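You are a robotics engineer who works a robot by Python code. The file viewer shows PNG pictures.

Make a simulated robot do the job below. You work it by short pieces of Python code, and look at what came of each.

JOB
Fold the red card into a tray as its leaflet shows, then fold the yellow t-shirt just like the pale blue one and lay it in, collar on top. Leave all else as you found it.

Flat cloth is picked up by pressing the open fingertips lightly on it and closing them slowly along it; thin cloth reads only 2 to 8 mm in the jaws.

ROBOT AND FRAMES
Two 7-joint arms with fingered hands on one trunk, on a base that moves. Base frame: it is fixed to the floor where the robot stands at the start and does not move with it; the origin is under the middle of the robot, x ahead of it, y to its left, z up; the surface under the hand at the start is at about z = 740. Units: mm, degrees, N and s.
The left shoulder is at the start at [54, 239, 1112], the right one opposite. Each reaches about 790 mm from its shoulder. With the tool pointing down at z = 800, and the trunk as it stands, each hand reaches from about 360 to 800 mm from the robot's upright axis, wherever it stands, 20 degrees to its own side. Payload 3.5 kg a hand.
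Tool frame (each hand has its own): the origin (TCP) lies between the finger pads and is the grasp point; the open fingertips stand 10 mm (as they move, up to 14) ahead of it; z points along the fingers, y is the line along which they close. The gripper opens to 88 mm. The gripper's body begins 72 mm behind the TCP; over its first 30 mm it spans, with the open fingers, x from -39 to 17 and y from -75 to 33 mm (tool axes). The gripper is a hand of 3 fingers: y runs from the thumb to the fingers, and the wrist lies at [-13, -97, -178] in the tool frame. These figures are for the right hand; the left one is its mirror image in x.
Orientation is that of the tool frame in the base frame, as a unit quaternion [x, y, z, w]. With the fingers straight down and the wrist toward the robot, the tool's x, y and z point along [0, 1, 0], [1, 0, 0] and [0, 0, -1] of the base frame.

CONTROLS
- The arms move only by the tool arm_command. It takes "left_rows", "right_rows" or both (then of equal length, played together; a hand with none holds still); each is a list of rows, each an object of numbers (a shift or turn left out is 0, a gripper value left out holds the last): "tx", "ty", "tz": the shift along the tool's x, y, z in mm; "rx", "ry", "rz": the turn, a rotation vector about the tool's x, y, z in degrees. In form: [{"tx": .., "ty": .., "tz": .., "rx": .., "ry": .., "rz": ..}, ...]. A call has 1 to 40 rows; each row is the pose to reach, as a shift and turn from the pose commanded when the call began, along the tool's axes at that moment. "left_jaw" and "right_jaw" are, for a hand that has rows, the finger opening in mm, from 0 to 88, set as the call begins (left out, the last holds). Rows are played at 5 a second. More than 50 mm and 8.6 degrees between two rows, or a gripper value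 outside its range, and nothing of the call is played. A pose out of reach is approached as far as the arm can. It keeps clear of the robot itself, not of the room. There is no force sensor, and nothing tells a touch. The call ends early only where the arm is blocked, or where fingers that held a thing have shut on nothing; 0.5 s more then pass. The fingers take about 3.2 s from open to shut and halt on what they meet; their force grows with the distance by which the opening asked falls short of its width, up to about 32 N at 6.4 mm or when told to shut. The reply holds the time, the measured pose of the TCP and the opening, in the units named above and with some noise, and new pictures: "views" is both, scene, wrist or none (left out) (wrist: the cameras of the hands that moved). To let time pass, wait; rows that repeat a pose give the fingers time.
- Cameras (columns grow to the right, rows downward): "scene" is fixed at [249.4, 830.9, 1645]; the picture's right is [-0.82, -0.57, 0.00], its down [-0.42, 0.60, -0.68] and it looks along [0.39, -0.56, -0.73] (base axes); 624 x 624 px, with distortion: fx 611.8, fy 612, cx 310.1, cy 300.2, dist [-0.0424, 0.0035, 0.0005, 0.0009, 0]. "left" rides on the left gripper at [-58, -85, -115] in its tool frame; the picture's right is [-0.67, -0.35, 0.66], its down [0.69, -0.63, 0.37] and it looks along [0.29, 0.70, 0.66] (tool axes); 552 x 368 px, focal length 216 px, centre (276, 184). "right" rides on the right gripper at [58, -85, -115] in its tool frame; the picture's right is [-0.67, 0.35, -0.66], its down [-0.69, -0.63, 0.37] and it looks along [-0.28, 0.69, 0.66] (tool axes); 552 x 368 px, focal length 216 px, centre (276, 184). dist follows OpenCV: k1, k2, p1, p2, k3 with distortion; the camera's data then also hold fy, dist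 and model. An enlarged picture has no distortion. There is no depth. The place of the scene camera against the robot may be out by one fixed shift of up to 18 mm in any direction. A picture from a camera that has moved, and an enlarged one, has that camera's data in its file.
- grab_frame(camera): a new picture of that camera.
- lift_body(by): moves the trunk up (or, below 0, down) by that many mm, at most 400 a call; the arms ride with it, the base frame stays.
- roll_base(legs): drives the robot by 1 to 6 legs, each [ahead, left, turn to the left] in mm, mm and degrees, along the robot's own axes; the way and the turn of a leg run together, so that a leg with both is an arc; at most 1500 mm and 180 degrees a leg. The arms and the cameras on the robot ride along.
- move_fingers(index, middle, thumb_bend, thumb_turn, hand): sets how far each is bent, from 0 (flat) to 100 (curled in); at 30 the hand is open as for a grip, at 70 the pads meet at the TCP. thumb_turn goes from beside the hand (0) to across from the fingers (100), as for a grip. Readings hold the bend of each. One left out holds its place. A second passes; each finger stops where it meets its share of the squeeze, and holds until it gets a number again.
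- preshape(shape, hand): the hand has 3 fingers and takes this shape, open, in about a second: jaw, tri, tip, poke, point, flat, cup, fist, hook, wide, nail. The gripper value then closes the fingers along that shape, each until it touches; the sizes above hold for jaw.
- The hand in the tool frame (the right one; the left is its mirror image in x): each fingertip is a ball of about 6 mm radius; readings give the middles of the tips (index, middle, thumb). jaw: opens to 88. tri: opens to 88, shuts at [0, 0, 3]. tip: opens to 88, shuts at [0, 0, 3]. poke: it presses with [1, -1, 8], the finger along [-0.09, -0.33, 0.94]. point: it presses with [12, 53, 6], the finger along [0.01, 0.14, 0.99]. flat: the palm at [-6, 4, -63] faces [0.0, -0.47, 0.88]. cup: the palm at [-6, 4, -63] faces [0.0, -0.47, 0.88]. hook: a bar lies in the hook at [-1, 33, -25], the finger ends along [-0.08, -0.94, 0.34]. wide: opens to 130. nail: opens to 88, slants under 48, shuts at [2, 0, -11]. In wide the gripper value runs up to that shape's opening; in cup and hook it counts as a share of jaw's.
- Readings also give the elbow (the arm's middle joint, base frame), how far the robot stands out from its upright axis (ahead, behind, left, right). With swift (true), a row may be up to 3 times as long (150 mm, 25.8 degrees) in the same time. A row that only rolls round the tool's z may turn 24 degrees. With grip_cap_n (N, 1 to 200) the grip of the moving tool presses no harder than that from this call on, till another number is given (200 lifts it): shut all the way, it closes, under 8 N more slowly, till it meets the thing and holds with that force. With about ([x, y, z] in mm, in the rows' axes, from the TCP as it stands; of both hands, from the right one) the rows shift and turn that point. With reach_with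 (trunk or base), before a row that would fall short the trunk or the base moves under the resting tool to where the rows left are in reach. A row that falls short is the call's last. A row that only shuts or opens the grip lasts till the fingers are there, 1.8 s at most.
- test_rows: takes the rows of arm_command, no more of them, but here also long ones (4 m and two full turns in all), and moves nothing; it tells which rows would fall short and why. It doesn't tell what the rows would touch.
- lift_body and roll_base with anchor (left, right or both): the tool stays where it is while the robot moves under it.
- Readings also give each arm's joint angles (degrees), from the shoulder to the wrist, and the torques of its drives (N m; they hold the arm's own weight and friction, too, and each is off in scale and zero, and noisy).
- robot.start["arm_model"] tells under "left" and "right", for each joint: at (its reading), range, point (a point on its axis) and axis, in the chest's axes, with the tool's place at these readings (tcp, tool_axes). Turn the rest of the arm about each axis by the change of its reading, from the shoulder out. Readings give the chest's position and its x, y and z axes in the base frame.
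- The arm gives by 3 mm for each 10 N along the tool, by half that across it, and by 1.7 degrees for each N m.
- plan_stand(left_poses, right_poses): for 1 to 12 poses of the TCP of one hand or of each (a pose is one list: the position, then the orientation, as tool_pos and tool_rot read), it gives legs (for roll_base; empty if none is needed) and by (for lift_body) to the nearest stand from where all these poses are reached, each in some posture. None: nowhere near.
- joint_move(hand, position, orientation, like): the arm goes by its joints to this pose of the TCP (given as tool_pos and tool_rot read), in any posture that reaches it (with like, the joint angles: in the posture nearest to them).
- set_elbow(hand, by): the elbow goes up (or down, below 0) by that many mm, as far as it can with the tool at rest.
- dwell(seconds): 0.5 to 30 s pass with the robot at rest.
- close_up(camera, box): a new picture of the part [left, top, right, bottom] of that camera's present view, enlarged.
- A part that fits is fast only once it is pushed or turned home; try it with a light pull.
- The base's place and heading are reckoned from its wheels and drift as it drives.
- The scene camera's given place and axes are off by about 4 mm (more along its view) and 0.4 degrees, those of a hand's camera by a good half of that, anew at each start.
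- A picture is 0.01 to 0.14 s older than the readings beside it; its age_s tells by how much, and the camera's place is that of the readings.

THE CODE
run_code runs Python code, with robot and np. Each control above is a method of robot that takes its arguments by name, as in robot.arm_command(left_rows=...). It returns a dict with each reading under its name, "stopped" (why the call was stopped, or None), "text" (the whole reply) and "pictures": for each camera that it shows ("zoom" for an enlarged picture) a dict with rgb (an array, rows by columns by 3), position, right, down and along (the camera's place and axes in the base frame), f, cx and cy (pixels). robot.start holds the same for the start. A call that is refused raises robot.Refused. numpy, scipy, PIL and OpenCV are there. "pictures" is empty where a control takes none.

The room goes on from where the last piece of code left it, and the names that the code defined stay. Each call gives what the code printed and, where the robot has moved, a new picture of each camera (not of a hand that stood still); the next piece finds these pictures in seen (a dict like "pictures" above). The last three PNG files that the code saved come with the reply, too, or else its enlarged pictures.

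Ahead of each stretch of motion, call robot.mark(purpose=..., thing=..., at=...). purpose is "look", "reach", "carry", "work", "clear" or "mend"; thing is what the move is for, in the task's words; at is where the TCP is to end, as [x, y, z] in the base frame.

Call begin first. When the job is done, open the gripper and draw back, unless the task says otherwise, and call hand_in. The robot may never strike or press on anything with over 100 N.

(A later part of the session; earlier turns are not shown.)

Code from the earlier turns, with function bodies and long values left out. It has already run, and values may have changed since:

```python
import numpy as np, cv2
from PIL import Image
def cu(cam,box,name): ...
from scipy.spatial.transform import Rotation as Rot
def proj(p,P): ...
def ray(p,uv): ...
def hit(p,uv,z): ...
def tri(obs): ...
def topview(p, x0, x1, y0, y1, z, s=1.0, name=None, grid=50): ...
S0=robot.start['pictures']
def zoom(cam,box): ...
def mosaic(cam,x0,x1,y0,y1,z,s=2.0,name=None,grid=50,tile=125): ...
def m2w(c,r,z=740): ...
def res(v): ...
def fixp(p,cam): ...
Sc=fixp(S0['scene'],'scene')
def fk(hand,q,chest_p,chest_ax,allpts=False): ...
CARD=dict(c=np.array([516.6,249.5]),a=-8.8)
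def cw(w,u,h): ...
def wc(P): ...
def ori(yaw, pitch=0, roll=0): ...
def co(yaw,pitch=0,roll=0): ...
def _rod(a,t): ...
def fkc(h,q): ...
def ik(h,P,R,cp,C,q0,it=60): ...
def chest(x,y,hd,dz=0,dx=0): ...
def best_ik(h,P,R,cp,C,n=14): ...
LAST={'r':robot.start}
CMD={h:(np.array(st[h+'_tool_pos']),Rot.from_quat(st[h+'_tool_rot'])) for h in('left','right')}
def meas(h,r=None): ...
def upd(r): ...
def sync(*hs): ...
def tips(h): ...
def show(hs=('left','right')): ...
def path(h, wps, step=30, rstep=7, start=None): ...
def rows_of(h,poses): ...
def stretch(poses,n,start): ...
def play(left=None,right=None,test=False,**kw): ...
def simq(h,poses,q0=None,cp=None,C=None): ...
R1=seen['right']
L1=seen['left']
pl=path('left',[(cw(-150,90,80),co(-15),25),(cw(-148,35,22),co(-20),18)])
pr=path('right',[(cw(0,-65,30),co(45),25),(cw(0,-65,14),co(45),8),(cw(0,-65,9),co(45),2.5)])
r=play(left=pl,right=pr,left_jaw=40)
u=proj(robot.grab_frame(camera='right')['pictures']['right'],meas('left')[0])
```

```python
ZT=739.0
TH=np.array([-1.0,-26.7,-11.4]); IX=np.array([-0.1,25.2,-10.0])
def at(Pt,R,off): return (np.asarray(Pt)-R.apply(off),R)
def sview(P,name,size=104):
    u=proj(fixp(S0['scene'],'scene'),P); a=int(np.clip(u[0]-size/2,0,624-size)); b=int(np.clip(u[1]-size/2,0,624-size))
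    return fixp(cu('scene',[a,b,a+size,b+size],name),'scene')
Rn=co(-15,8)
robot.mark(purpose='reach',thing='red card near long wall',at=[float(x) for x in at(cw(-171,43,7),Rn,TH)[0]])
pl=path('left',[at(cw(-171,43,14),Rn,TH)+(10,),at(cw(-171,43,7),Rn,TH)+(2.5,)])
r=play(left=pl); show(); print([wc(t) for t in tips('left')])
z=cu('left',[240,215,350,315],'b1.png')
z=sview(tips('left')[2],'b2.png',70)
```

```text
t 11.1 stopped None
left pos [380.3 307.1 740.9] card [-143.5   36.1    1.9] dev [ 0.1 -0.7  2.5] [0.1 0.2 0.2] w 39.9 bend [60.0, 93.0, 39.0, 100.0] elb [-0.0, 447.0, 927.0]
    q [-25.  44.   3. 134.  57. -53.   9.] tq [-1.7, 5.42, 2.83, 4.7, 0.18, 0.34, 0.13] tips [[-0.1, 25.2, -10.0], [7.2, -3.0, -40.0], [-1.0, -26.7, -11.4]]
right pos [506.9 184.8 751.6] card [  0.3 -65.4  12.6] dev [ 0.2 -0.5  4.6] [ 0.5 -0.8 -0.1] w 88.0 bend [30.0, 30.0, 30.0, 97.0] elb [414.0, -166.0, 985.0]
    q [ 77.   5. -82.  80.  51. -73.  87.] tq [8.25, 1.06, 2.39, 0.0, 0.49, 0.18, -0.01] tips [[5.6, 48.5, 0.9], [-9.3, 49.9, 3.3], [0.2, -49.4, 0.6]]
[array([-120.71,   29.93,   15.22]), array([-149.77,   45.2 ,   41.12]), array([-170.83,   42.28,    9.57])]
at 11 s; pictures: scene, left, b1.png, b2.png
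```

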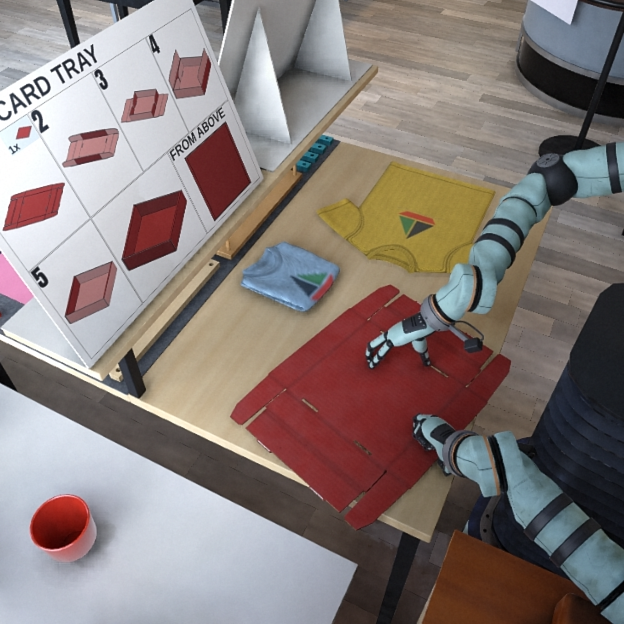

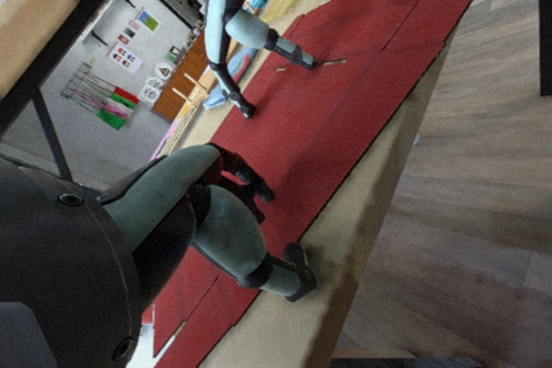

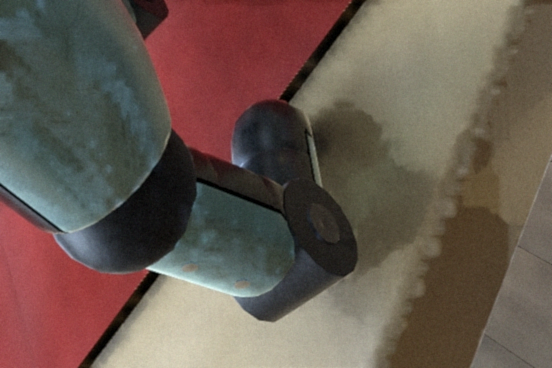

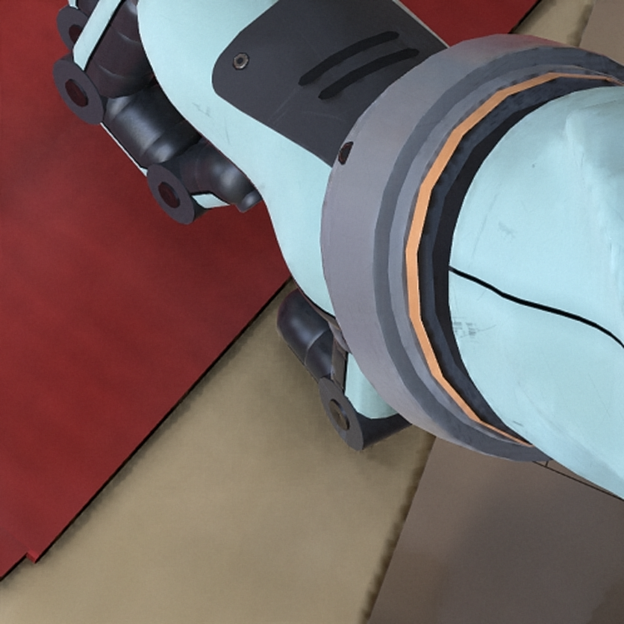

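```python
def edge(th,r=47.5): 
    t=np.radians(th); return 113.5+r*np.cos(t),1+r*np.sin(t)
wps=[at(cw(-166,43,8.3),Rn,TH)+(5,),at(cw(-158,43,8.3),Rn,TH)+(2,)]
for th in (5,10,16,23,30):
    e,h=edge(th); wps.append(at(cw(-e+3,43,h+6.8),Rn,TH))
robot.mark(purpose='work',thing='red card near long wall',at=[float(x) for x in wps[-1][0]])
r=play(left=path('left',wps)); show(); print([wc(t) for t in tips('left')])
z=cu('left',[240,215,350,315],'b1.png')
z=sview(tips('left')[2],'b2.png',150)
```

```text
STOPPED t: 13.1
left_tool_pos: [388.6, 308.2, 741.2]
left_tool_rot: [0.837, 0.544, 0.037, 0.052]
left_gripper_width: 39.9
left_shape: nail
left_bend: [60.0, 93.0, 39.0, 100.0]
left_fingertips: [[-0.1, 25.2, -10.0], [7.2, -3.0, -40.0], [-0.5, -27.4, -12.6]]
left_joint angles: [-23.1, 47.5, 1.6, 133.1, 56.0, -52.4, 12.5]
left_joint torques: [-2.79, 3.57, 3.08, 3.53, 0.03, 0.3, -0.05]
left_elbow: [13.0, 460.0, 932.0]
right_tool_pos: [508.4, 185.5, 751.3]
right_tool_rot: [0.453, 0.891, 0.008, 0.005]
right_gripper_width: 87.5
right_shape: jaw
right_bend: [30.0, 31.0, 29.0, 97.0]
right_fingertips: [[5.6, 48.5, 0.9], [-8.5, 49.4, 3.2], [0.2, -49.4, 0.6]]
right_joint angles: [77.3, 5.1, -81.6, 79.8, 50.4, -73.3, 87.2]
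right_joint torques: [9.91, 1.11, 3.71, 1.12, 0.02, -0.05, 0.06]
right_elbow: [414.0, -167.0, 984.0]
left joints allow a turn about the tool's z of: [270.0, -70.0]
trunk travel left (down, up): [-191.0, 263.0]
robot x, y, heading: [65.6, 1.2, 0.0]
stands out: [500.0, 240.0, 540.0, 310.0]
chest position: [92.2, 1.6, 1112.2]
chest axes: [[0.9829, -0.0006, -0.184], [0.0003, 1.0, -0.0015], [0.184, 0.0014, 0.9829]]
stopped in row 6 (left hand): the arm was blocked; the commanded pose is now the measured one
t 13.1 stopped stopped in row 6 (left hand): the arm was blocked; the commanded pose is now the measured one
left pos [388.6 308.2 741.2] card [-135.5   38.4    2.2] dev [0. 0. 0.] [0. 0. 0.] w 39.9 bend [60.0, 93.0, 39.0, 100.0] elb [13.0, 460.0, 932.0]
    q [-23.  48.   2. 133.  56. -52.  12.] tq [-2.79, 3.57, 3.08, 3.53, 0.03, 0.3, -0.05] tips [[-0.1, 25.2, -10.0], [7.2, -3.0, -40.0], [-0.5, -27.4, -12.6]]
right pos [508.4 185.5 751.3] card [  1.7 -64.5  12.3] dev [1.7 0.2 4.3] [ 0.6 -0.9 -0.1] w 87.5 bend [30.0, 31.0, 29.0, 97.0] elb [414.0, -167.0, 984.0]
    q [ 77.   5. -82.  80.  50. -73.  87.] tq [9.91, 1.11, 3.71, 1.12, 0.02, -0.05, 0.06] tips [[5.6, 48.5, 0.9], [-8.5, 49.4, 3.2], [0.2, -49.4, 0.6]]
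[array([-112.62,   32.07,   15.32]), array([-141.43,   47.28,   41.53]), array([-163.4 ,   45.41,   11.21])]
at 13 s; pictures: scene, left, b1.png, b2.png
```

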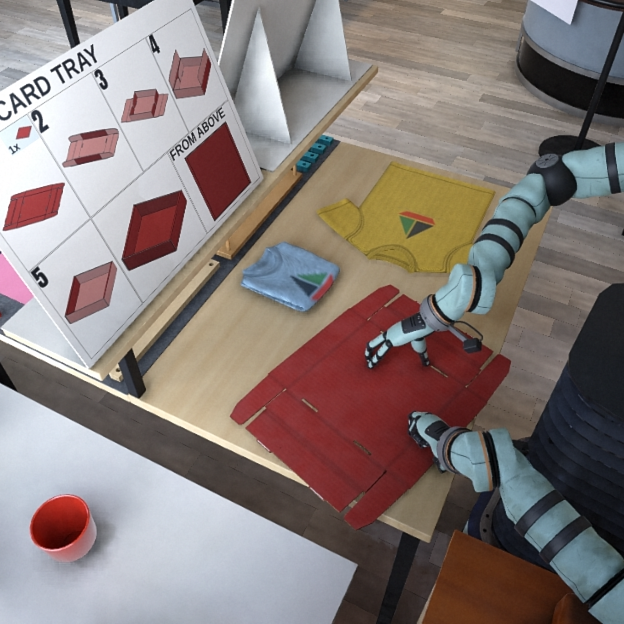

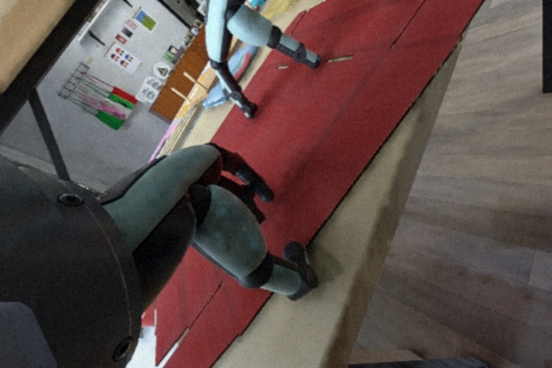

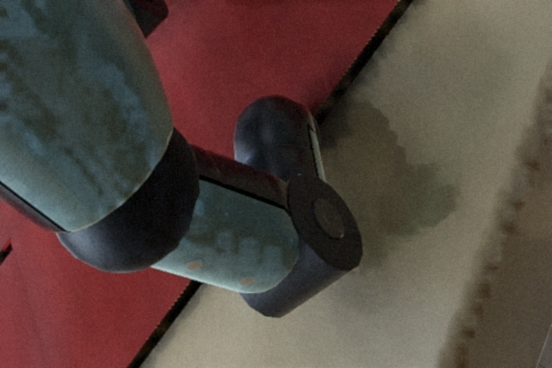

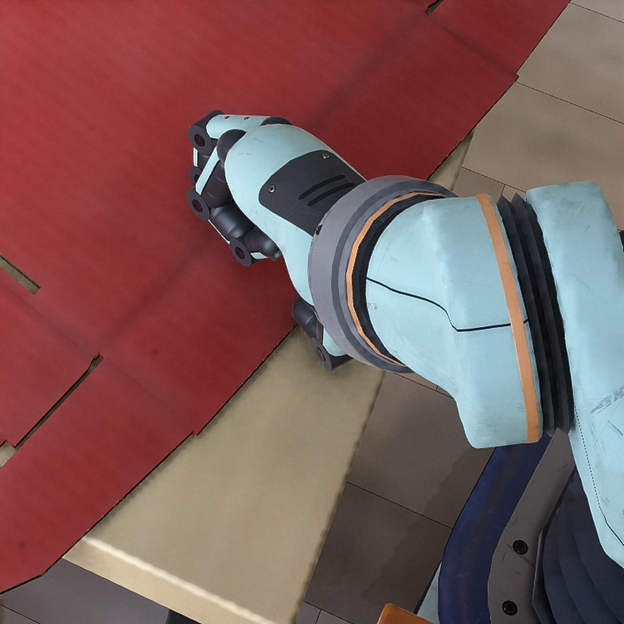

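```python
P0,R0n=CMD['left']
a=np.radians(CARD['a']); WV=np.array([np.cos(a),np.sin(a),0]); UV=np.array([-np.sin(a),np.cos(a),0]); ZV=np.array([0,0,1.])
wps=[]
for th in (1,3,6,10,15,20):
    t=np.radians(th); wps.append((P0+WV*(1.5+47.5*(1-np.cos(t)))+ZV*47.5*np.sin(t),R0n))
robot.mark(purpose='work',thing='red card near long wall',at=[float(x) for x in wps[-1][0]])
r=play(left=path('left',wps)); show(); print([wc(t) for t in tips('left')])
z=cu('left',[240,215,350,315],'b1.png')
z=sview(tips('left')[2],'b2.png',150)
```

```text
t 14.8 stopped None
left pos [392.1 307.2 757.5] card [-131.9   38.    18.5] dev [-0.8 -0.3  0.1] [-0.  -0.2  0.1] w 39.9 bend [60.0, 93.0, 39.0, 100.0] elb [16.0, 460.0, 930.9]
    q [-22.  47.   4. 135.  58. -56.  14.] tq [-1.33, 5.32, 2.96, 4.02, 0.11, 0.49, 0.08] tips [[-0.1, 25.2, -10.0], [7.2, -3.0, -40.0], [-0.8, -26.9, -12.4]]
right pos [507.3 184.9 751.5] card [  0.7 -65.3  12.5] dev [ 0.6 -0.4  4.5] [ 0.7 -0.9  0.1] w 88.0 bend [30.0, 30.0, 30.0, 97.0] elb [414.0, -167.0, 983.0]
    q [ 77.   5. -82.  80.  50. -74.  87.] tq [10.16, 1.19, 3.88, 1.09, -0.05, 0.01, 0.04] tips [[5.6, 48.5, 0.9], [-9.7, 49.9, 4.0], [0.2, -49.4, 0.6]]
[array([-109.04,   31.64,   31.69]), array([-137.95,   46.83,   57.81]), array([-159.39,   44.51,   27.29])]
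at 15 s; pictures: scene, left, b1.png, b2.png
```

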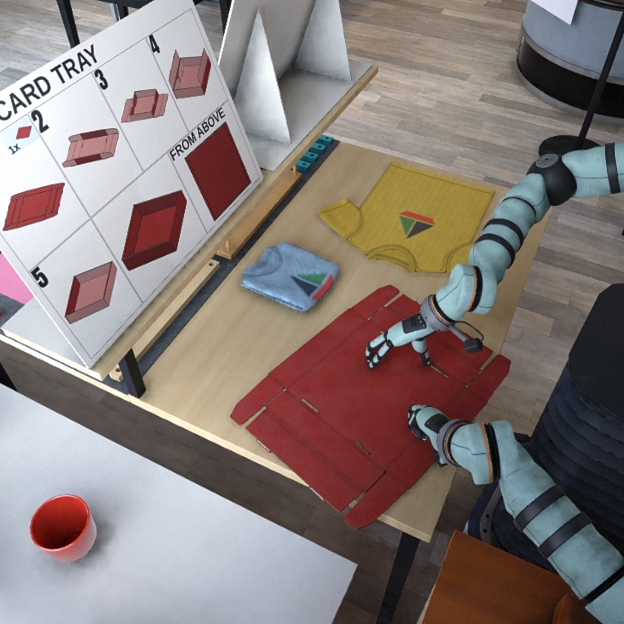

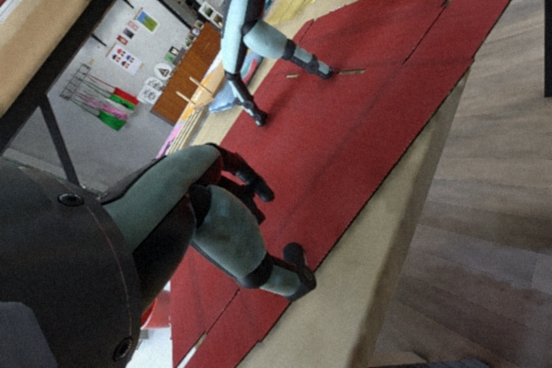

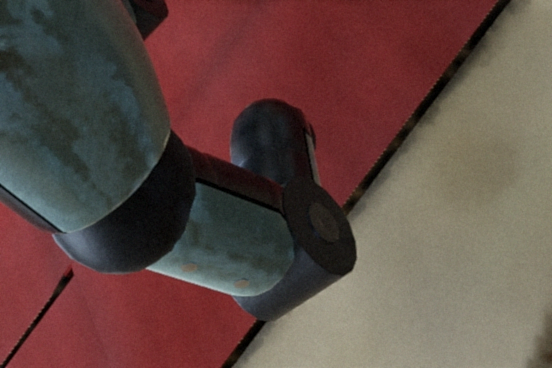

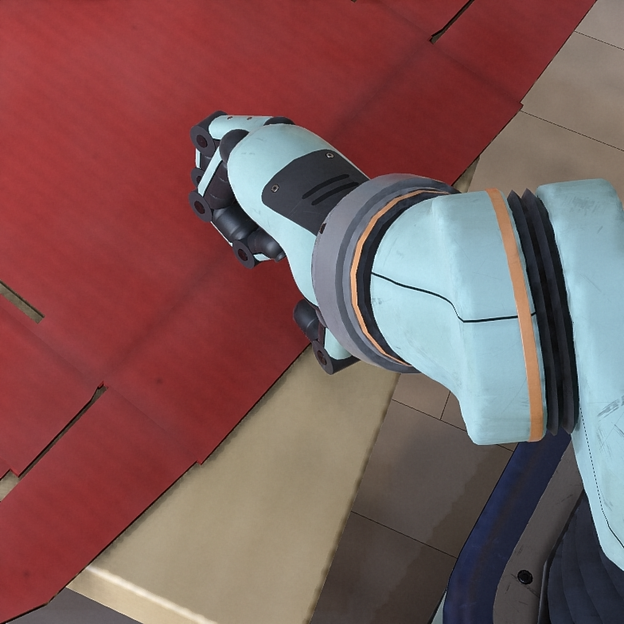

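```python
z1=cu('right',[195,275,265,322],'b1.png')
z2=sview(tips('right')[2],'b2.png',40)
z3=cu('left',[272,232,332,272],'b3.png')
print(z1['f'],z2['f'],z3['f'])
```

```text
1693.1 9116.3 1989.4
at 15 s; pictures: b1.png, b2.png, b3.png
```

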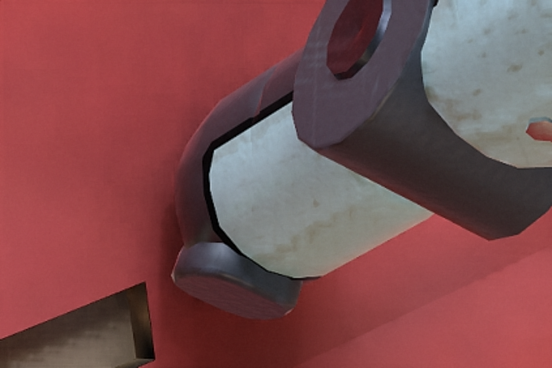

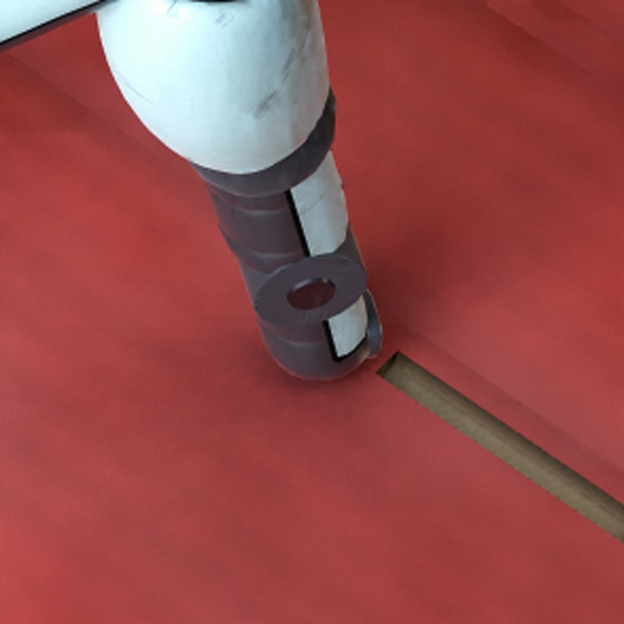

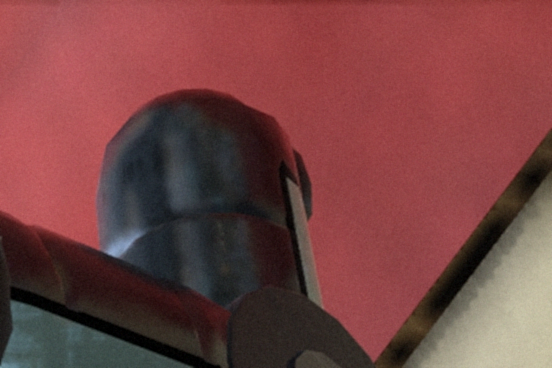

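```python
TC=np.array([314,431.]); TL=np.array([0.9909,0.1347]); TT=np.array([-0.1347,0.9909])
def ll(P): d=np.asarray(P)[:2]-TC; return np.array([d@TL,d@TT])
for z in (500,600,700,740,800): print(z,hit(Sc,(555,425),z).round(),hit(Sc,(575,295),z).round(),hit(Sc,(530,480),z).round())
OLD=dict(CARD)
CARD=dict(c=OLD['c']-72*TL,a=OLD['a'])
def wallpt(th,r,n=8.0):
    t=np.radians(th); return 113.5+r*np.cos(t)+n*np.sin(t),1+r*np.sin(t)-n*np.cos(t)
for yw,pt in((-40,10),(-55,5)):
    Rn=co(yw,pt)
    wps=[at(cw(-180,45,20),Rn,TH),at(cw(-180,45,-12),Rn,TH),at(cw(-158,45,-10),Rn,TH)]
    for th in (30,60,90,120):
        e,h=wallpt(th,42); wps.append(at(cw(-e,45,h),Rn,TH))
    pl=path('left',wps,step=40)
    for q,err,mg,el in simq('left',pl)[::2]: print(yw,q.round(),round(err),round(mg),el.round())
    play(left=pl,test=True)
pr=path('right',[(cw(0,-65,8),co(45)),(cw(-64,-65,8),co(45))],step=40)
play(right=pr,test=True)
for q,err,mg,el in simq('right',pr)[::2]: print(q.round(),round(err),round(mg),el.round())
CARD=OLD
```

```text
500 [220. -41. 500.] [ 311. -447.  500.] [217. 111. 500.]
600 [223.  35. 600.] [ 306. -335.  600.] [220. 174. 600.]
700 [226. 112. 700.] [ 301. -223.  700.] [223. 238. 700.]
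740 [227. 142. 740.] [ 299. -178.  740.] [225. 263. 740.]
800 [229. 188. 800.] [ 296. -111.  800.] [227. 301. 800.]
-40 [-27.  52.   4. 135.  64. -49.   4.] 0 9 [  3. 472. 957.]
-40 [-38.  61.   3. 136.  77. -34. -21.] 0 8 [ -11.  495. 1016.]
-40 [-38.  63.  -4. 130.  87. -27. -42.] 0 14 [  -6.  499. 1021.]
-40 [-34.  66.  -1. 133.  84. -31. -30.] 0 11 [  13.  509. 1025.]
-40 [-29.  70.   1. 135.  84. -35. -20.] 0 9 [  41.  519. 1026.]
every row is in reach
left fingertips at the last pose, as now bent (base frame): [[388.0, 260.0, 788.0], [371.0, 290.0, 813.0], [353.0, 299.0, 781.0]]
-55 [-25.  52.   3. 134.  64. -51.   5.] 0 10 [ 13. 476. 954.]
-55 [-30.  62.   2. 134.  76. -42. -14.] 0 10 [  14.  501. 1000.]
-55 [-34.  69.   1. 134.  90. -39. -34.] 0 10 [  23.  516. 1037.]
-55 [-31.  68.  -7. 130.  94. -40. -47.] 0 14 [  26.  513. 1022.]
-55 [-27.  72.  -5. 132.  95. -41. -39.] 0 12 [  50.  523. 1032.]
-55 [-21.  76.  -4. 133.  98. -44. -32.] 0 11 [  80.  531. 1040.]
every row is in reach
left fingertips at the last pose, as now bent (base frame): [[377.0, 252.0, 784.0], [369.0, 283.0, 811.0], [353.0, 299.0, 781.0]]
every row is in reach
right fingertips at the last pose, as now bent (base frame): [[410.0, 218.0, 747.0], [419.0, 207.0, 745.0], [333.0, 155.0, 747.0]]
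[ 75.   5. -83.  86.  50. -79.  93.] 0 28 [ 409. -170.  973.]
[ 72.   3. -85.  95.  49. -91. 104.] 0 26 [ 396. -166.  955.]
at 15 s; pictures: scene
```

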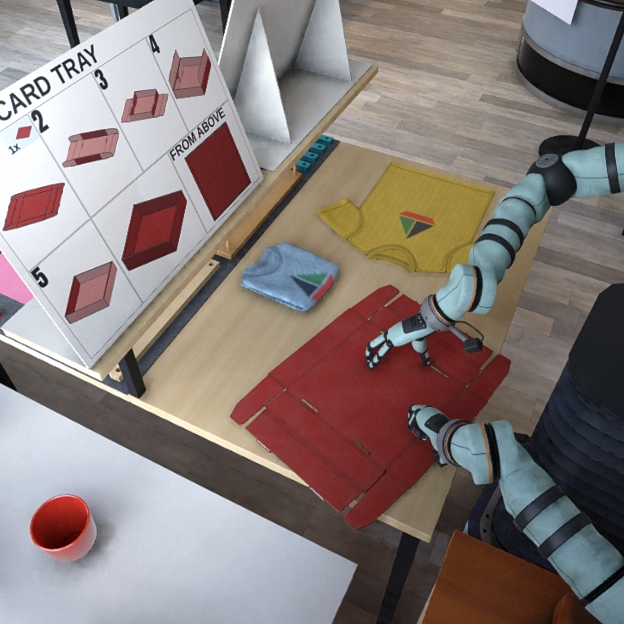

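```python
a0=S0['scene']['rgb'][260:560,474:624]; a1=robot.grab_frame(camera='scene')['pictures']['scene']['rgb'][260:560,474:624]
im=np.concatenate([a0,a1],1).astype(float); im=(255*(im/255)**0.5).astype(np.uint8)
Image.fromarray(cv2.resize(im,None,fx=4,fy=4,interpolation=cv2.INTER_CUBIC)).save('b1.png')
```

```text
at 15 s; pictures: b1.png
```

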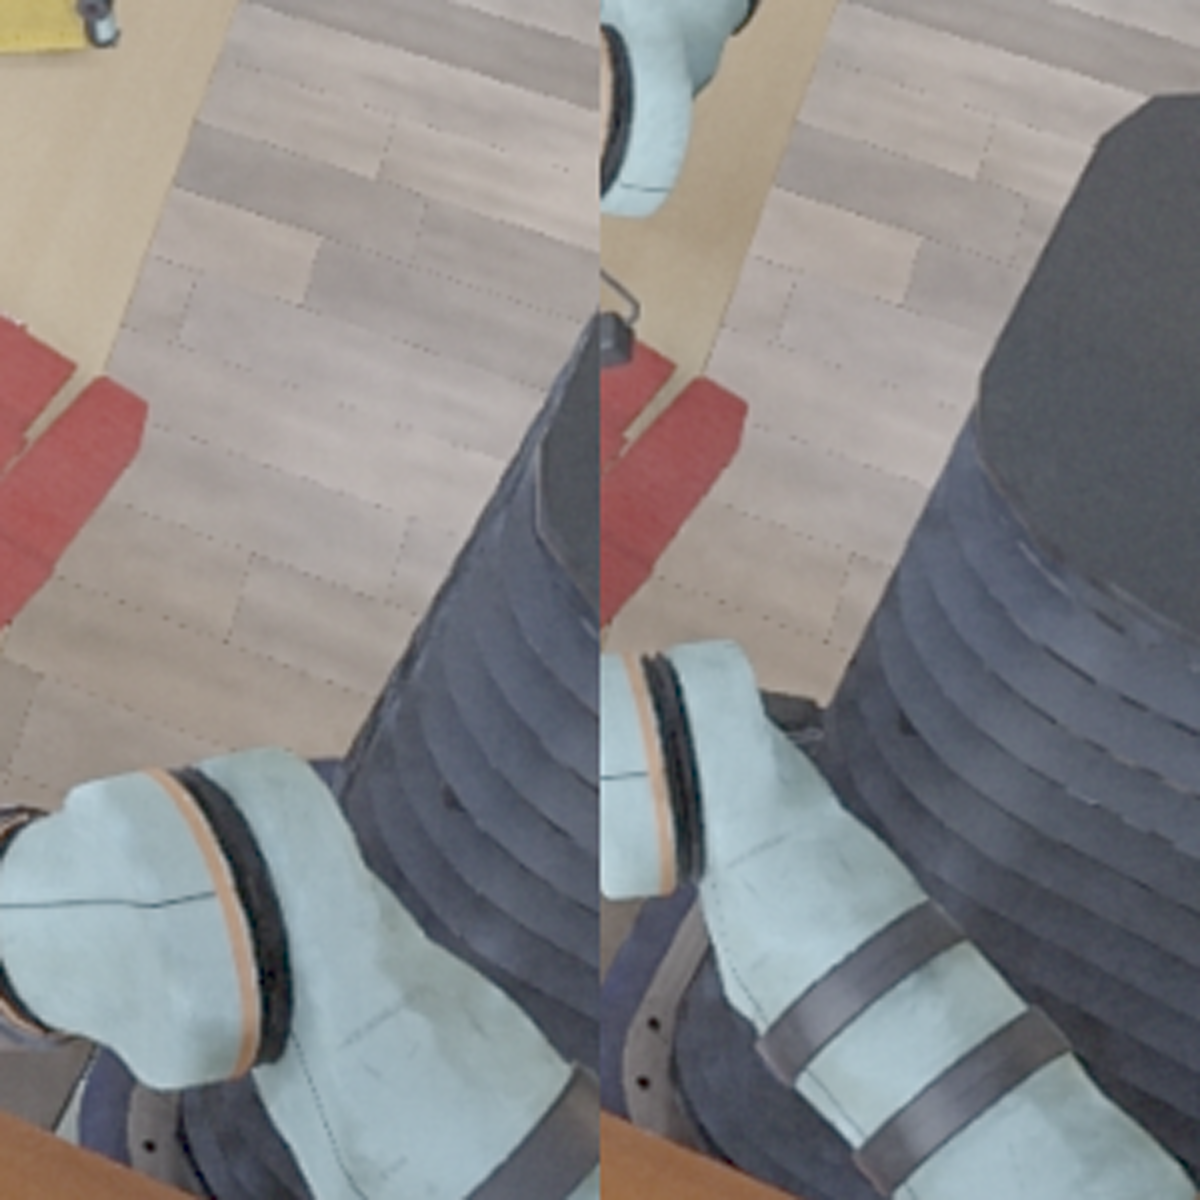

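```python
for z in (600,650,700,750,800,850): print(z,hit(Sc,(569,355),z).round(),hit(Sc,(609.5,372),z).round(),hit(Sc,(599,295),z).round(),hit(Sc,(612,284),z).round(),hit(Sc,(569,369),z).round())
```

```text
600 [ 258. -151.  600.] [ 172. -156.  600.] [ 259. -368.  600.] [ 244. -423.  600.] [ 246. -115.  600.]
650 [ 258. -104.  650.] [ 176. -109.  650.] [ 259. -311.  650.] [ 245. -363.  650.] [246. -69. 650.]
700 [258. -57. 700.] [180. -61. 700.] [ 259. -253.  700.] [ 245. -302.  700.] [247. -24. 700.]
750 [258. -10. 750.] [184. -14. 750.] [ 258. -195.  750.] [ 246. -242.  750.] [247.  22. 750.]
800 [258.  38. 800.] [188.  34. 800.] [ 258. -138.  800.] [ 246. -182.  800.] [247.  67. 800.]
850 [257.  85. 850.] [192.  81. 850.] [258. -80. 850.] [ 247. -122.  850.] [248. 113. 850.]
at 15 s; pictures: none, as the robot has not moved
```

```python
Rn=co(-45,10)
robot.mark(purpose='reach',thing='red card near long wall',at=[float(x) for x in at(cw(-180,45,22),Rn,TH)[0]])
r=play(left=path('left',[at(cw(-180,45,24),Rn,TH)],rstep=6)); show(['left'])
if r['left_elbow'][2]<1000:
    r=upd(robot.set_elbow(hand='left',by=1020-r['left_elbow'][2])); show()
```

```text
t 16.3 stopped None
left pos [363.1 298.7 756.6] card [-159.2   25.1   17.6] dev [-0.  -0.6  0.2] [-0.1 -0.4  0.1] w 39.9 bend [60.0, 93.0, 39.0, 100.0] elb [44.0, 513.0, 1006.0]
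    q [-25.  66.   0. 128.  97. -41. -36.] tq [-1.2, 7.37, 3.67, 3.19, 0.29, 0.4, 0.1] tips [[-0.1, 25.2, -10.0], [7.2, -3.0, -40.0], [-0.8, -26.9, -12.4]]
at 16 s; pictures: scene, left
```

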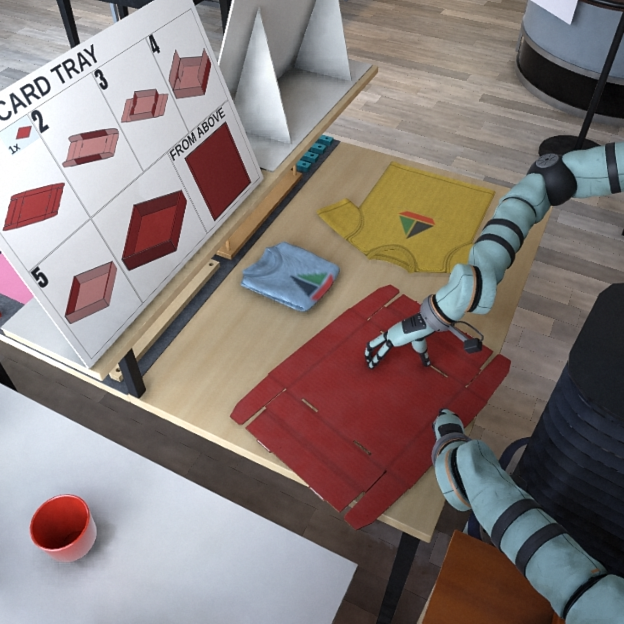

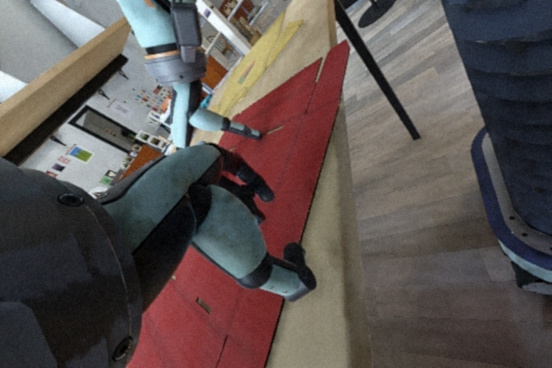

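```python
def roll(legs,**kw):
    b0=np.array(LAST['r']['robot x, y, heading']); r=upd(robot.roll_base(legs=legs,**kw)); b1=np.array(r['robot x, y, heading'])
    Rz=Rot.from_euler('z',b1[2]-b0[2],degrees=True)
    for h in CMD:
        if kw.get('anchor') in (h,'both'): continue
        P,R=CMD[h]; CMD[h]=(Rz.apply(P-[b0[0],b0[1],0])+[b1[0],b1[1],0],Rz*R)
    print('base',b1,r['stopped']); return r
robot.mark(purpose='carry',thing='red card',at=[float(x) for x in CMD['right'][0]-[72,0,0]])
r=roll([[-72,0,0]]); show()
m1=mosaic('scene',230,650,-20,520,741,2.5,'m1.png')
```

```text
base [-9.3 -3.1 -0. ] None
t 17.9 stopped None
left pos [291.2 298.5 756.5] card [-230.2   13.9   17.5] dev [2.8 3.6 0.1] [-0.2 -0.3  0.2] w 39.9 bend [60.0, 93.0, 39.0, 100.0] elb [-27.0, 513.0, 1006.0]
    q [-25.  66.   0. 128.  97. -41. -36.] tq [-1.21, 7.34, 3.73, 3.08, 0.29, 0.32, 0.08] tips [[-0.1, 25.2, -10.0], [7.2, -3.0, -40.0], [-0.8, -26.9, -12.4]]
right pos [436.4 184.7 751. ] card [-69.3 -76.3  12. ] dev [4.4 3.8 4. ] [ 0.6 -0.8 -0.1] w 88.0 bend [30.0, 30.0, 30.0, 97.0] elb [342.0, -167.0, 984.0]
    q [ 77.   5. -82.  80.  50. -73.  87.] tq [10.56, 1.22, 3.63, 0.82, -0.04, -0.08, 0.05] tips [[5.6, 48.5, 0.9], [-9.9, 49.2, 3.2], [0.2, -49.4, 0.6]]
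at 18 s; pictures: scene, right, left, m1.png
```

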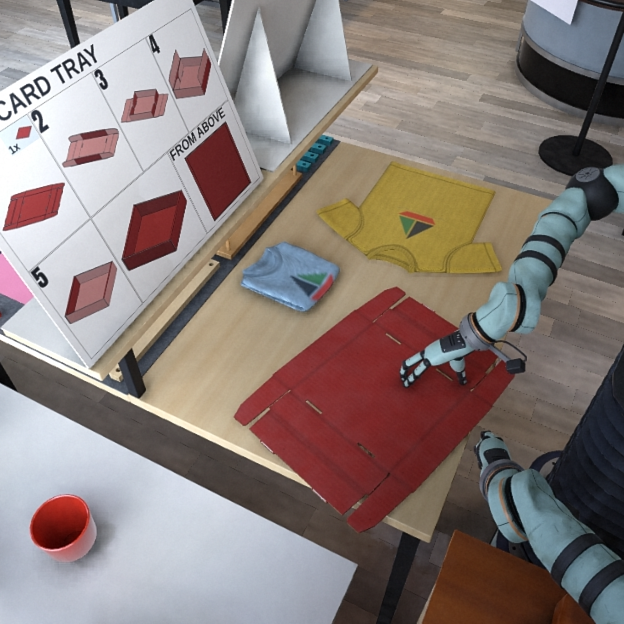

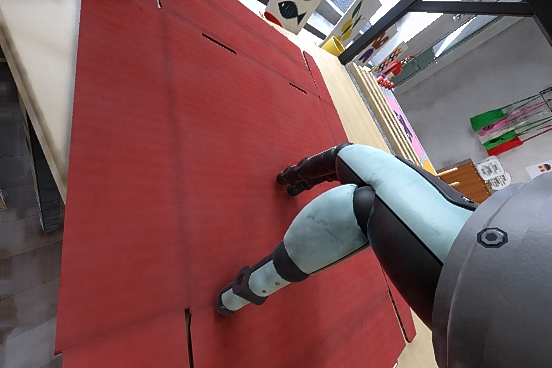

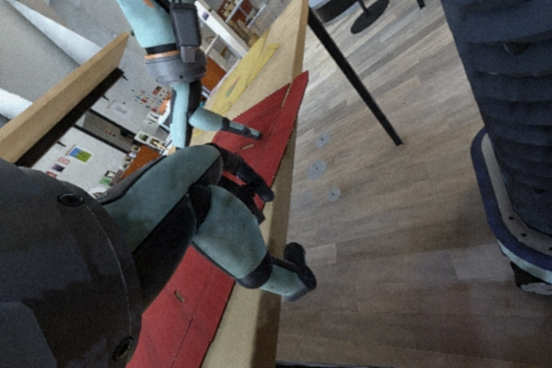

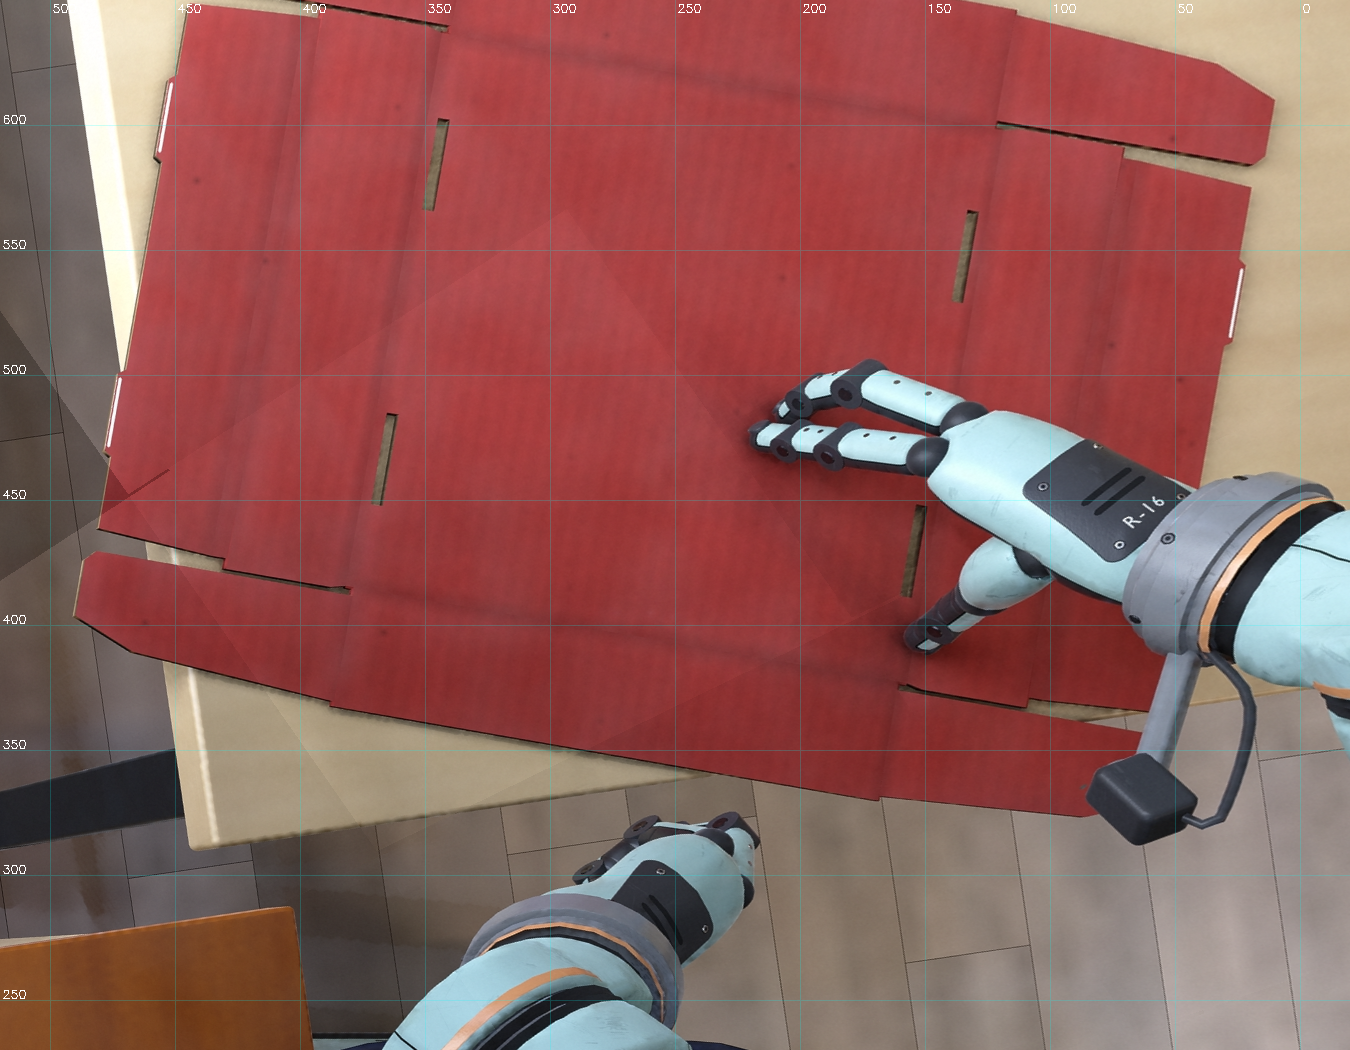

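```python
CARD=dict(c=np.array([507.1,250.1]),a=-9.85)
a=np.radians(CARD['a']); WV=np.array([np.cos(a),np.sin(a),0]); UV=np.array([-np.sin(a),np.cos(a),0])
sync('left'); Pm,Rm=meas('right'); CMD['right']=(Pm-[1.0,0,4.0],CMD['right'][1])
def roll(legs,**kw):
    before={h:meas(h) for h in CMD}; r=upd(robot.roll_base(legs=legs,**kw))
    for h in CMD:
        if kw.get('anchor') in (h,'both'): continue
        P,R=CMD[h]; P1,R1_=meas(h); dR=R1_*before[h][1].inv(); CMD[h]=(P1+dR.apply(P-before[h][0]),dR*R)
    print('base',r['robot x, y, heading'],r['stopped']); return r
THR=np.array([0.9,-26.8,-11.9]); Rr=co(30,5)
wps=[at(cw(-182,-100,25),Rr,THR),at(cw(-180,-100,-11),Rr,THR),at(cw(-158,-100,-10),Rr,THR)]
for th in (30,60,90,120):
    e,h=wallpt(th,42); wps.append(at(cw(-e,-100,h),Rr,THR))
play(right=path('right',wps,step=45),test=True)
robot.mark(purpose='reach',thing='red card near long wall',at=[float(x) for x in wps[0][0]])
pl=path('left',[(cw(-130,45,50),co(-45,3),30),(cw(-15,55,35),co(-45),30),(cw(0,55,15),co(-45),10),(cw(0,55,7.5),co(-45),2.5)])
pr=path('right',[(cw(-70,-78,32),co(45),8),at(cw(-182,-100,45),Rr,THR)+(15,)])
r=play(left=pl,right=pr,left_jaw=88)
r=upd(robot.preshape(shape='nail',hand='right')); show()
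```

```text
every row is in reach
right fingertips at the last pose, as now bent (base frame): [[463.0, 199.0, 778.0], [469.0, 185.0, 777.0], [372.0, 160.0, 768.0]]
t 22.0 stopped None
left pos [516.7 305.2 749. ] card [ 0.  55.9 10. ] dev [0.2 0.9 2.5] [-0.1 -0.   0.1] w 77.5 bend [30.0, 93.0, 38.0, 98.0] elb [195.0, 473.0, 963.0]
    q [ 33.  58. -28.  88. 102. -65. -23.] tq [6.75, 7.16, 2.93, 2.32, 0.18, 0.13, 0.13] tips [[-0.4, 49.0, 2.6], [7.2, -3.0, -40.0], [-0.5, -49.6, -1.1]]
right pos [337.4 191.6 777. ] card [-157.2  -86.7   38. ] dev [0.4 0.2 2.5] [ 0.7 -1.   0. ] w 86.2 bend [31.0, 91.0, 30.0, 97.0] elb [313.0, -138.0, 953.0]
    q [  71.   -3.  -84.   95.   50. -112.  126.] tq [9.15, -2.16, 4.64, 2.26, -0.39, -0.03, 0.01] tips [[-0.3, 48.2, 2.5], [-7.6, -3.7, -37.0], [0.2, -49.4, 0.6]]
at 22 s; pictures: scene, right, left
```

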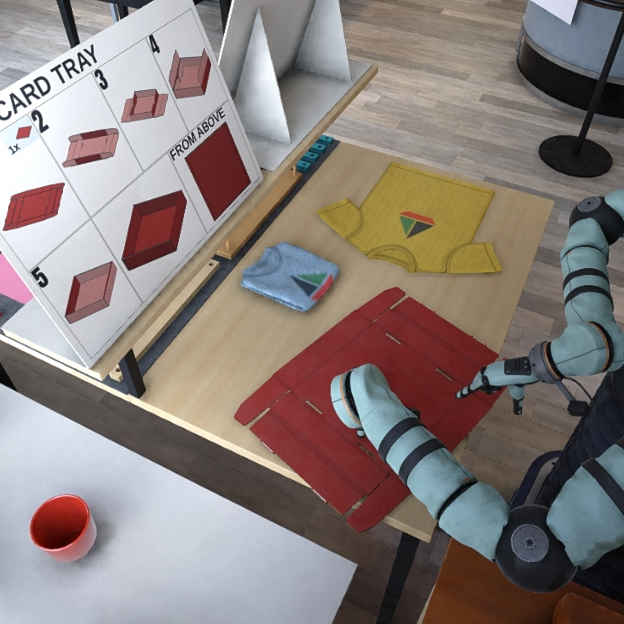

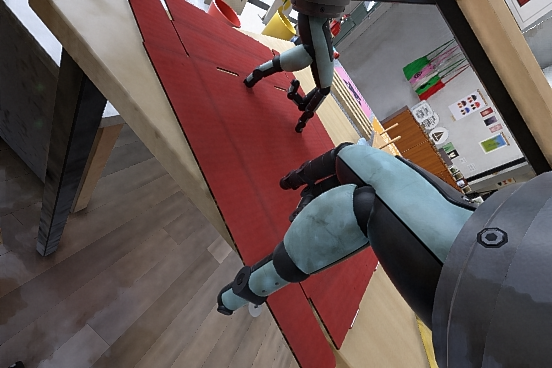

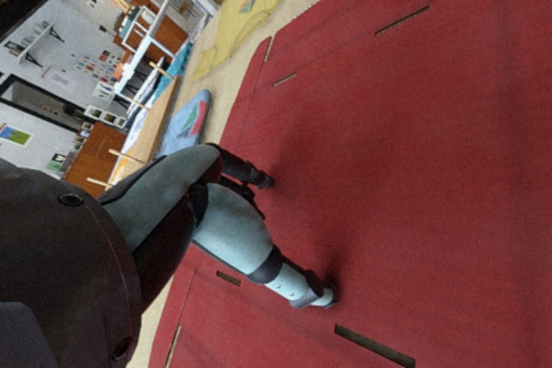

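```python
sync('right')
robot.mark(purpose='reach',thing='red card near long wall',at=[float(x) for x in at(cw(-180,-100,-11),Rr,THR)[0]])
r=play(right=path('right',[at(cw(-181,-100,14),Rr,THR)+(4.5,)]),left=path('left',[(cw(0,55,6),co(-45))]),right_jaw=40)
r=upd(robot.move_fingers(index=92,hand='right')); show()
THR=np.array(r['right_fingertips'][2])
wps=[at(cw(-178,-100,-5),Rr,THR)+(10,),at(cw(-171,-100,-11),Rr,THR)+(8,),at(cw(-159,-100,-10),Rr,THR)+(6,)]
for th in (8,17,26,35,45):
    e,h=wallpt(th,43.5); wps.append(at(cw(-e,-100,h),Rr,THR))
robot.mark(purpose='work',thing='red card near long wall',at=[float(x) for x in wps[-1][0]])
r=play(right=path('right',wps)); show(); print([wc(t) for t in tips('right')])
```

```text
t 25.4 stopped None
left pos [517.  304.3 748.9] card [ 0.5 55.1  9.9] dev [0.5 0.  3.9] [0.2 0.2 0.1] w 74.1 bend [31.0, 93.0, 38.0, 97.0] elb [197.0, 472.0, 963.0]
    q [ 34.  58. -28.  88. 102. -66. -22.] tq [4.65, 6.9, 1.95, 1.25, -0.09, -0.13, 0.03] tips [[-0.5, 49.3, 2.3], [7.2, -3.0, -40.0], [0.5, -48.9, 0.9]]
right pos [337.6 190.8 744. ] card [-156.9  -87.4    5. ] dev [-0.4 -0.4  0.5] [ 0.1 -0.1 -0. ] w 13.1 bend [90.0, 93.0, 38.0, 100.0] elb [315.0, -134.0, 958.0]
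    q [  73.   -3.  -89.   91.   49. -105.  128.] tq [9.61, -1.74, 4.58, 1.98, -0.33, -0.05, 0.02] tips [[3.9, -9.6, -34.8], [-8.2, -3.4, -39.2], [-0.4, -26.8, -11.6]]
t 28.2 stopped None
left pos [518.1 302.9 753. ] card [ 1.8 53.9 14. ] dev [ 1.6 -1.4  8. ] [-0.7 -0.6  0.2] w 71.9 bend [35.0, 93.0, 38.0, 98.0] elb [196.0, 473.0, 963.0]
    q [ 33.  58. -27.  88. 103. -65. -23.] tq [0.07, 7.0, -1.0, -0.6, -1.07, -1.32, -0.1] tips [[-0.1, 43.8, 2.6], [7.2, -3.0, -40.0], [-1.3, -45.7, 0.8]]
right pos [366.8 186.8 754.8] card [-127.4  -86.4   15.8] dev [-1.4 -0.3 -1.1] [-0.1 -0.1  0.1] w 15.3 bend [92.0, 93.0, 38.0, 100.0] elb [327.0, -141.0, 971.0]
    q [  76.   -1.  -87.   89.   50. -100.  124.] tq [13.2, 0.13, 7.58, 1.59, -1.51, -0.48, 0.07] tips [[3.4, -12.8, -35.8], [-8.6, -3.3, -40.5], [1.3, -29.1, -9.7]]
[array([-142.91,  -91.38,   50.32]), array([-129.06,  -97.21,   55.86]), array([-153.87, -100.22,   22.88])]
at 28 s; pictures: scene, right, left
```

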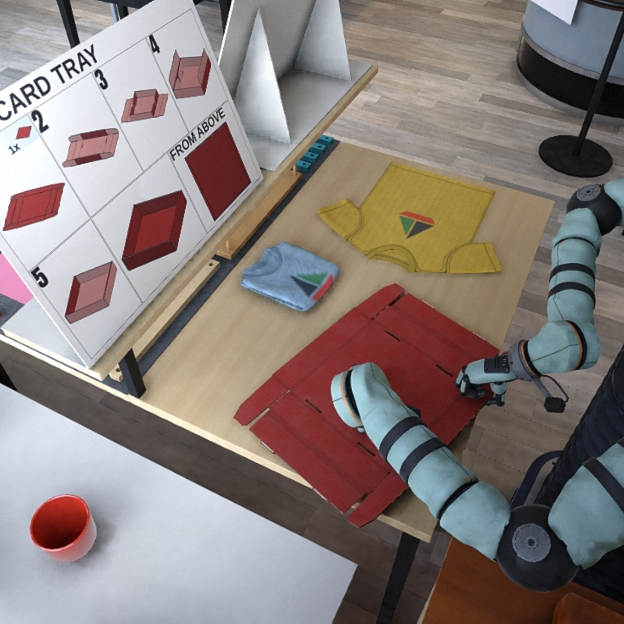

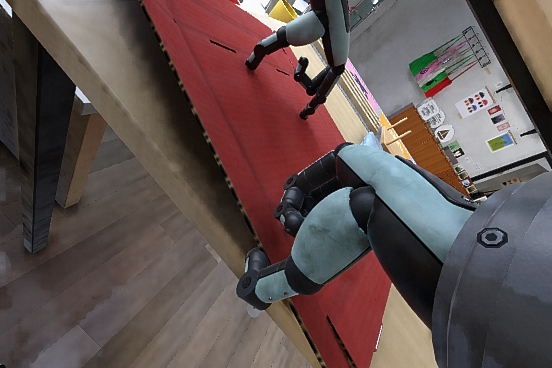

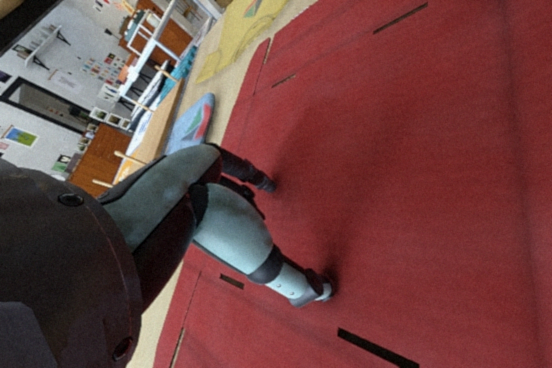

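```python
def force(h,tq0,r=None):
    r=r or LAST['r']; p,Rt,pts,axs=fk(h,r[h+'_joint angles'],np.array(r['chest position']),r['chest axes'],True)
    J=np.cross(axs,p-pts)/1000; d=np.array(r[h+'_joint torques'])-np.array(tq0)
    return -np.linalg.lstsq(J,d,rcond=None)[0]
print(force('right',[9.61,-1.74,4.58,1.98,-0.33,-0.05,0.02]),force('left',[4.65,6.9,1.95,1.25,-0.09,-0.13,0.03]))
z=cu('scene',[220,270,530,540],'b1.png')
z=cu('right',[180,150,390,330],'b2.png')
z=cu('scene',[330,430,450,550],'b3.png')
```

```text
[-4.24  0.97 -8.41] [ 2.43 -2.46  7.56]
at 31 s; pictures: b1.png, b2.png, b3.png
```

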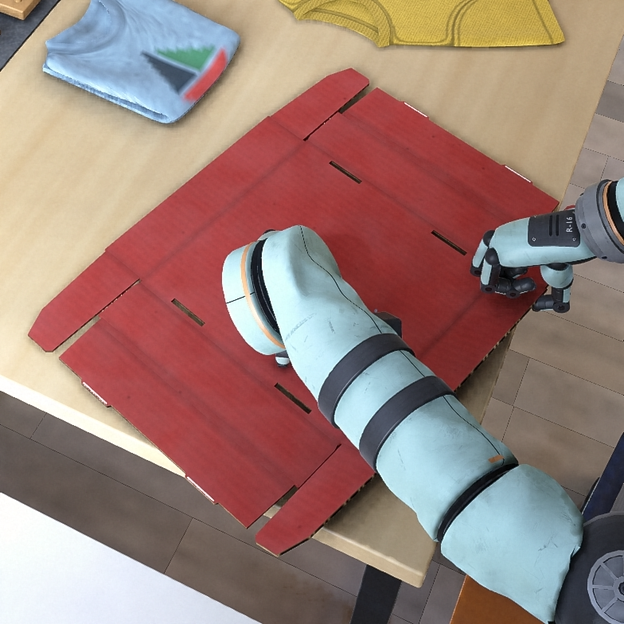

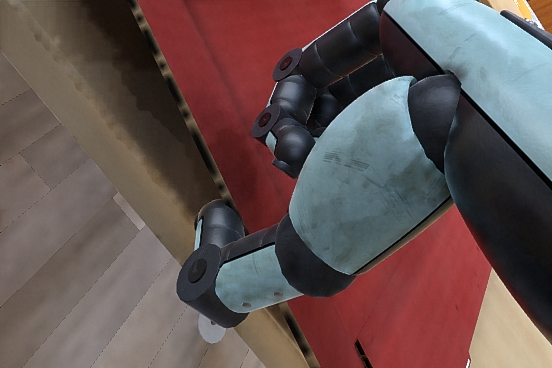

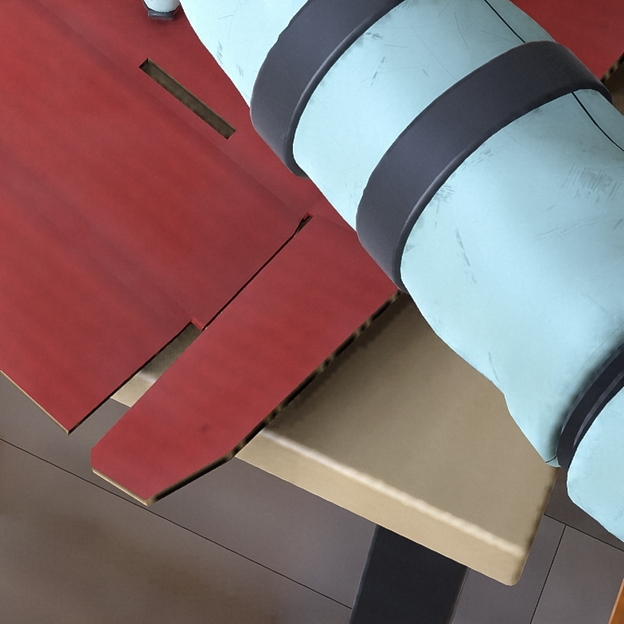

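```python
wps=[]
for th,u in ((55,-90),(65,-77),(75,-63),(85,-50),(95,-40),(103,-35),(110,-35)):
    e,h=wallpt(th,43); wps.append(at(cw(-e,u,h),Rr,THR))
robot.mark(purpose='work',thing='red card near long wall',at=[float(x) for x in wps[-1][0]])
r=play(right=path('right',wps,step=10)); show(); print([wc(t) for t in tips('right')])
print(force('right',[9.61,-1.74,4.58,1.98,-0.33,-0.05,0.02]))
z=cu('scene',[220,270,530,540],'b1.png')
```

```text
t 33.3 stopped None
left pos [518.7 304.4 750.9] card [ 2.1 55.5 11.9] dev [2.2 0.1 5.9] [-0.6 -0.7  0.6] w 72.3 bend [37.0, 93.0, 38.0, 98.0] elb [195.0, 473.0, 962.0]
    q [ 33.  58. -27.  88. 102. -65. -23.] tq [1.78, 6.31, -0.56, 1.88, 0.06, -1.29, -0.03] tips [[-1.3, 40.7, 3.9], [7.2, -3.0, -40.0], [-4.2, -46.0, 1.4]]
right pos [420.3 243.9 774.4] card [-84.5 -21.   35.4] dev [-1.9  0.2  0.5] [-0.   0.3 -0. ] w 15.5 bend [92.0, 93.0, 38.0, 100.0] elb [321.0, -88.0, 1010.0]
    q [ 85.  -9. -85.  68.  54. -86. 112.] tq [12.29, 2.61, 4.94, -1.22, -1.32, -0.38, -0.01] tips [[3.4, -12.8, -35.8], [-8.6, -3.3, -40.5], [0.8, -29.9, -10.7]]
[array([-99.73, -25.89,  70.03]), array([-85.86, -31.75,  75.48]), array([-111.42,  -35.61,   43.61])]
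[-9.77 -2.48  0.03]
at 33 s; pictures: scene, right, b1.png
```

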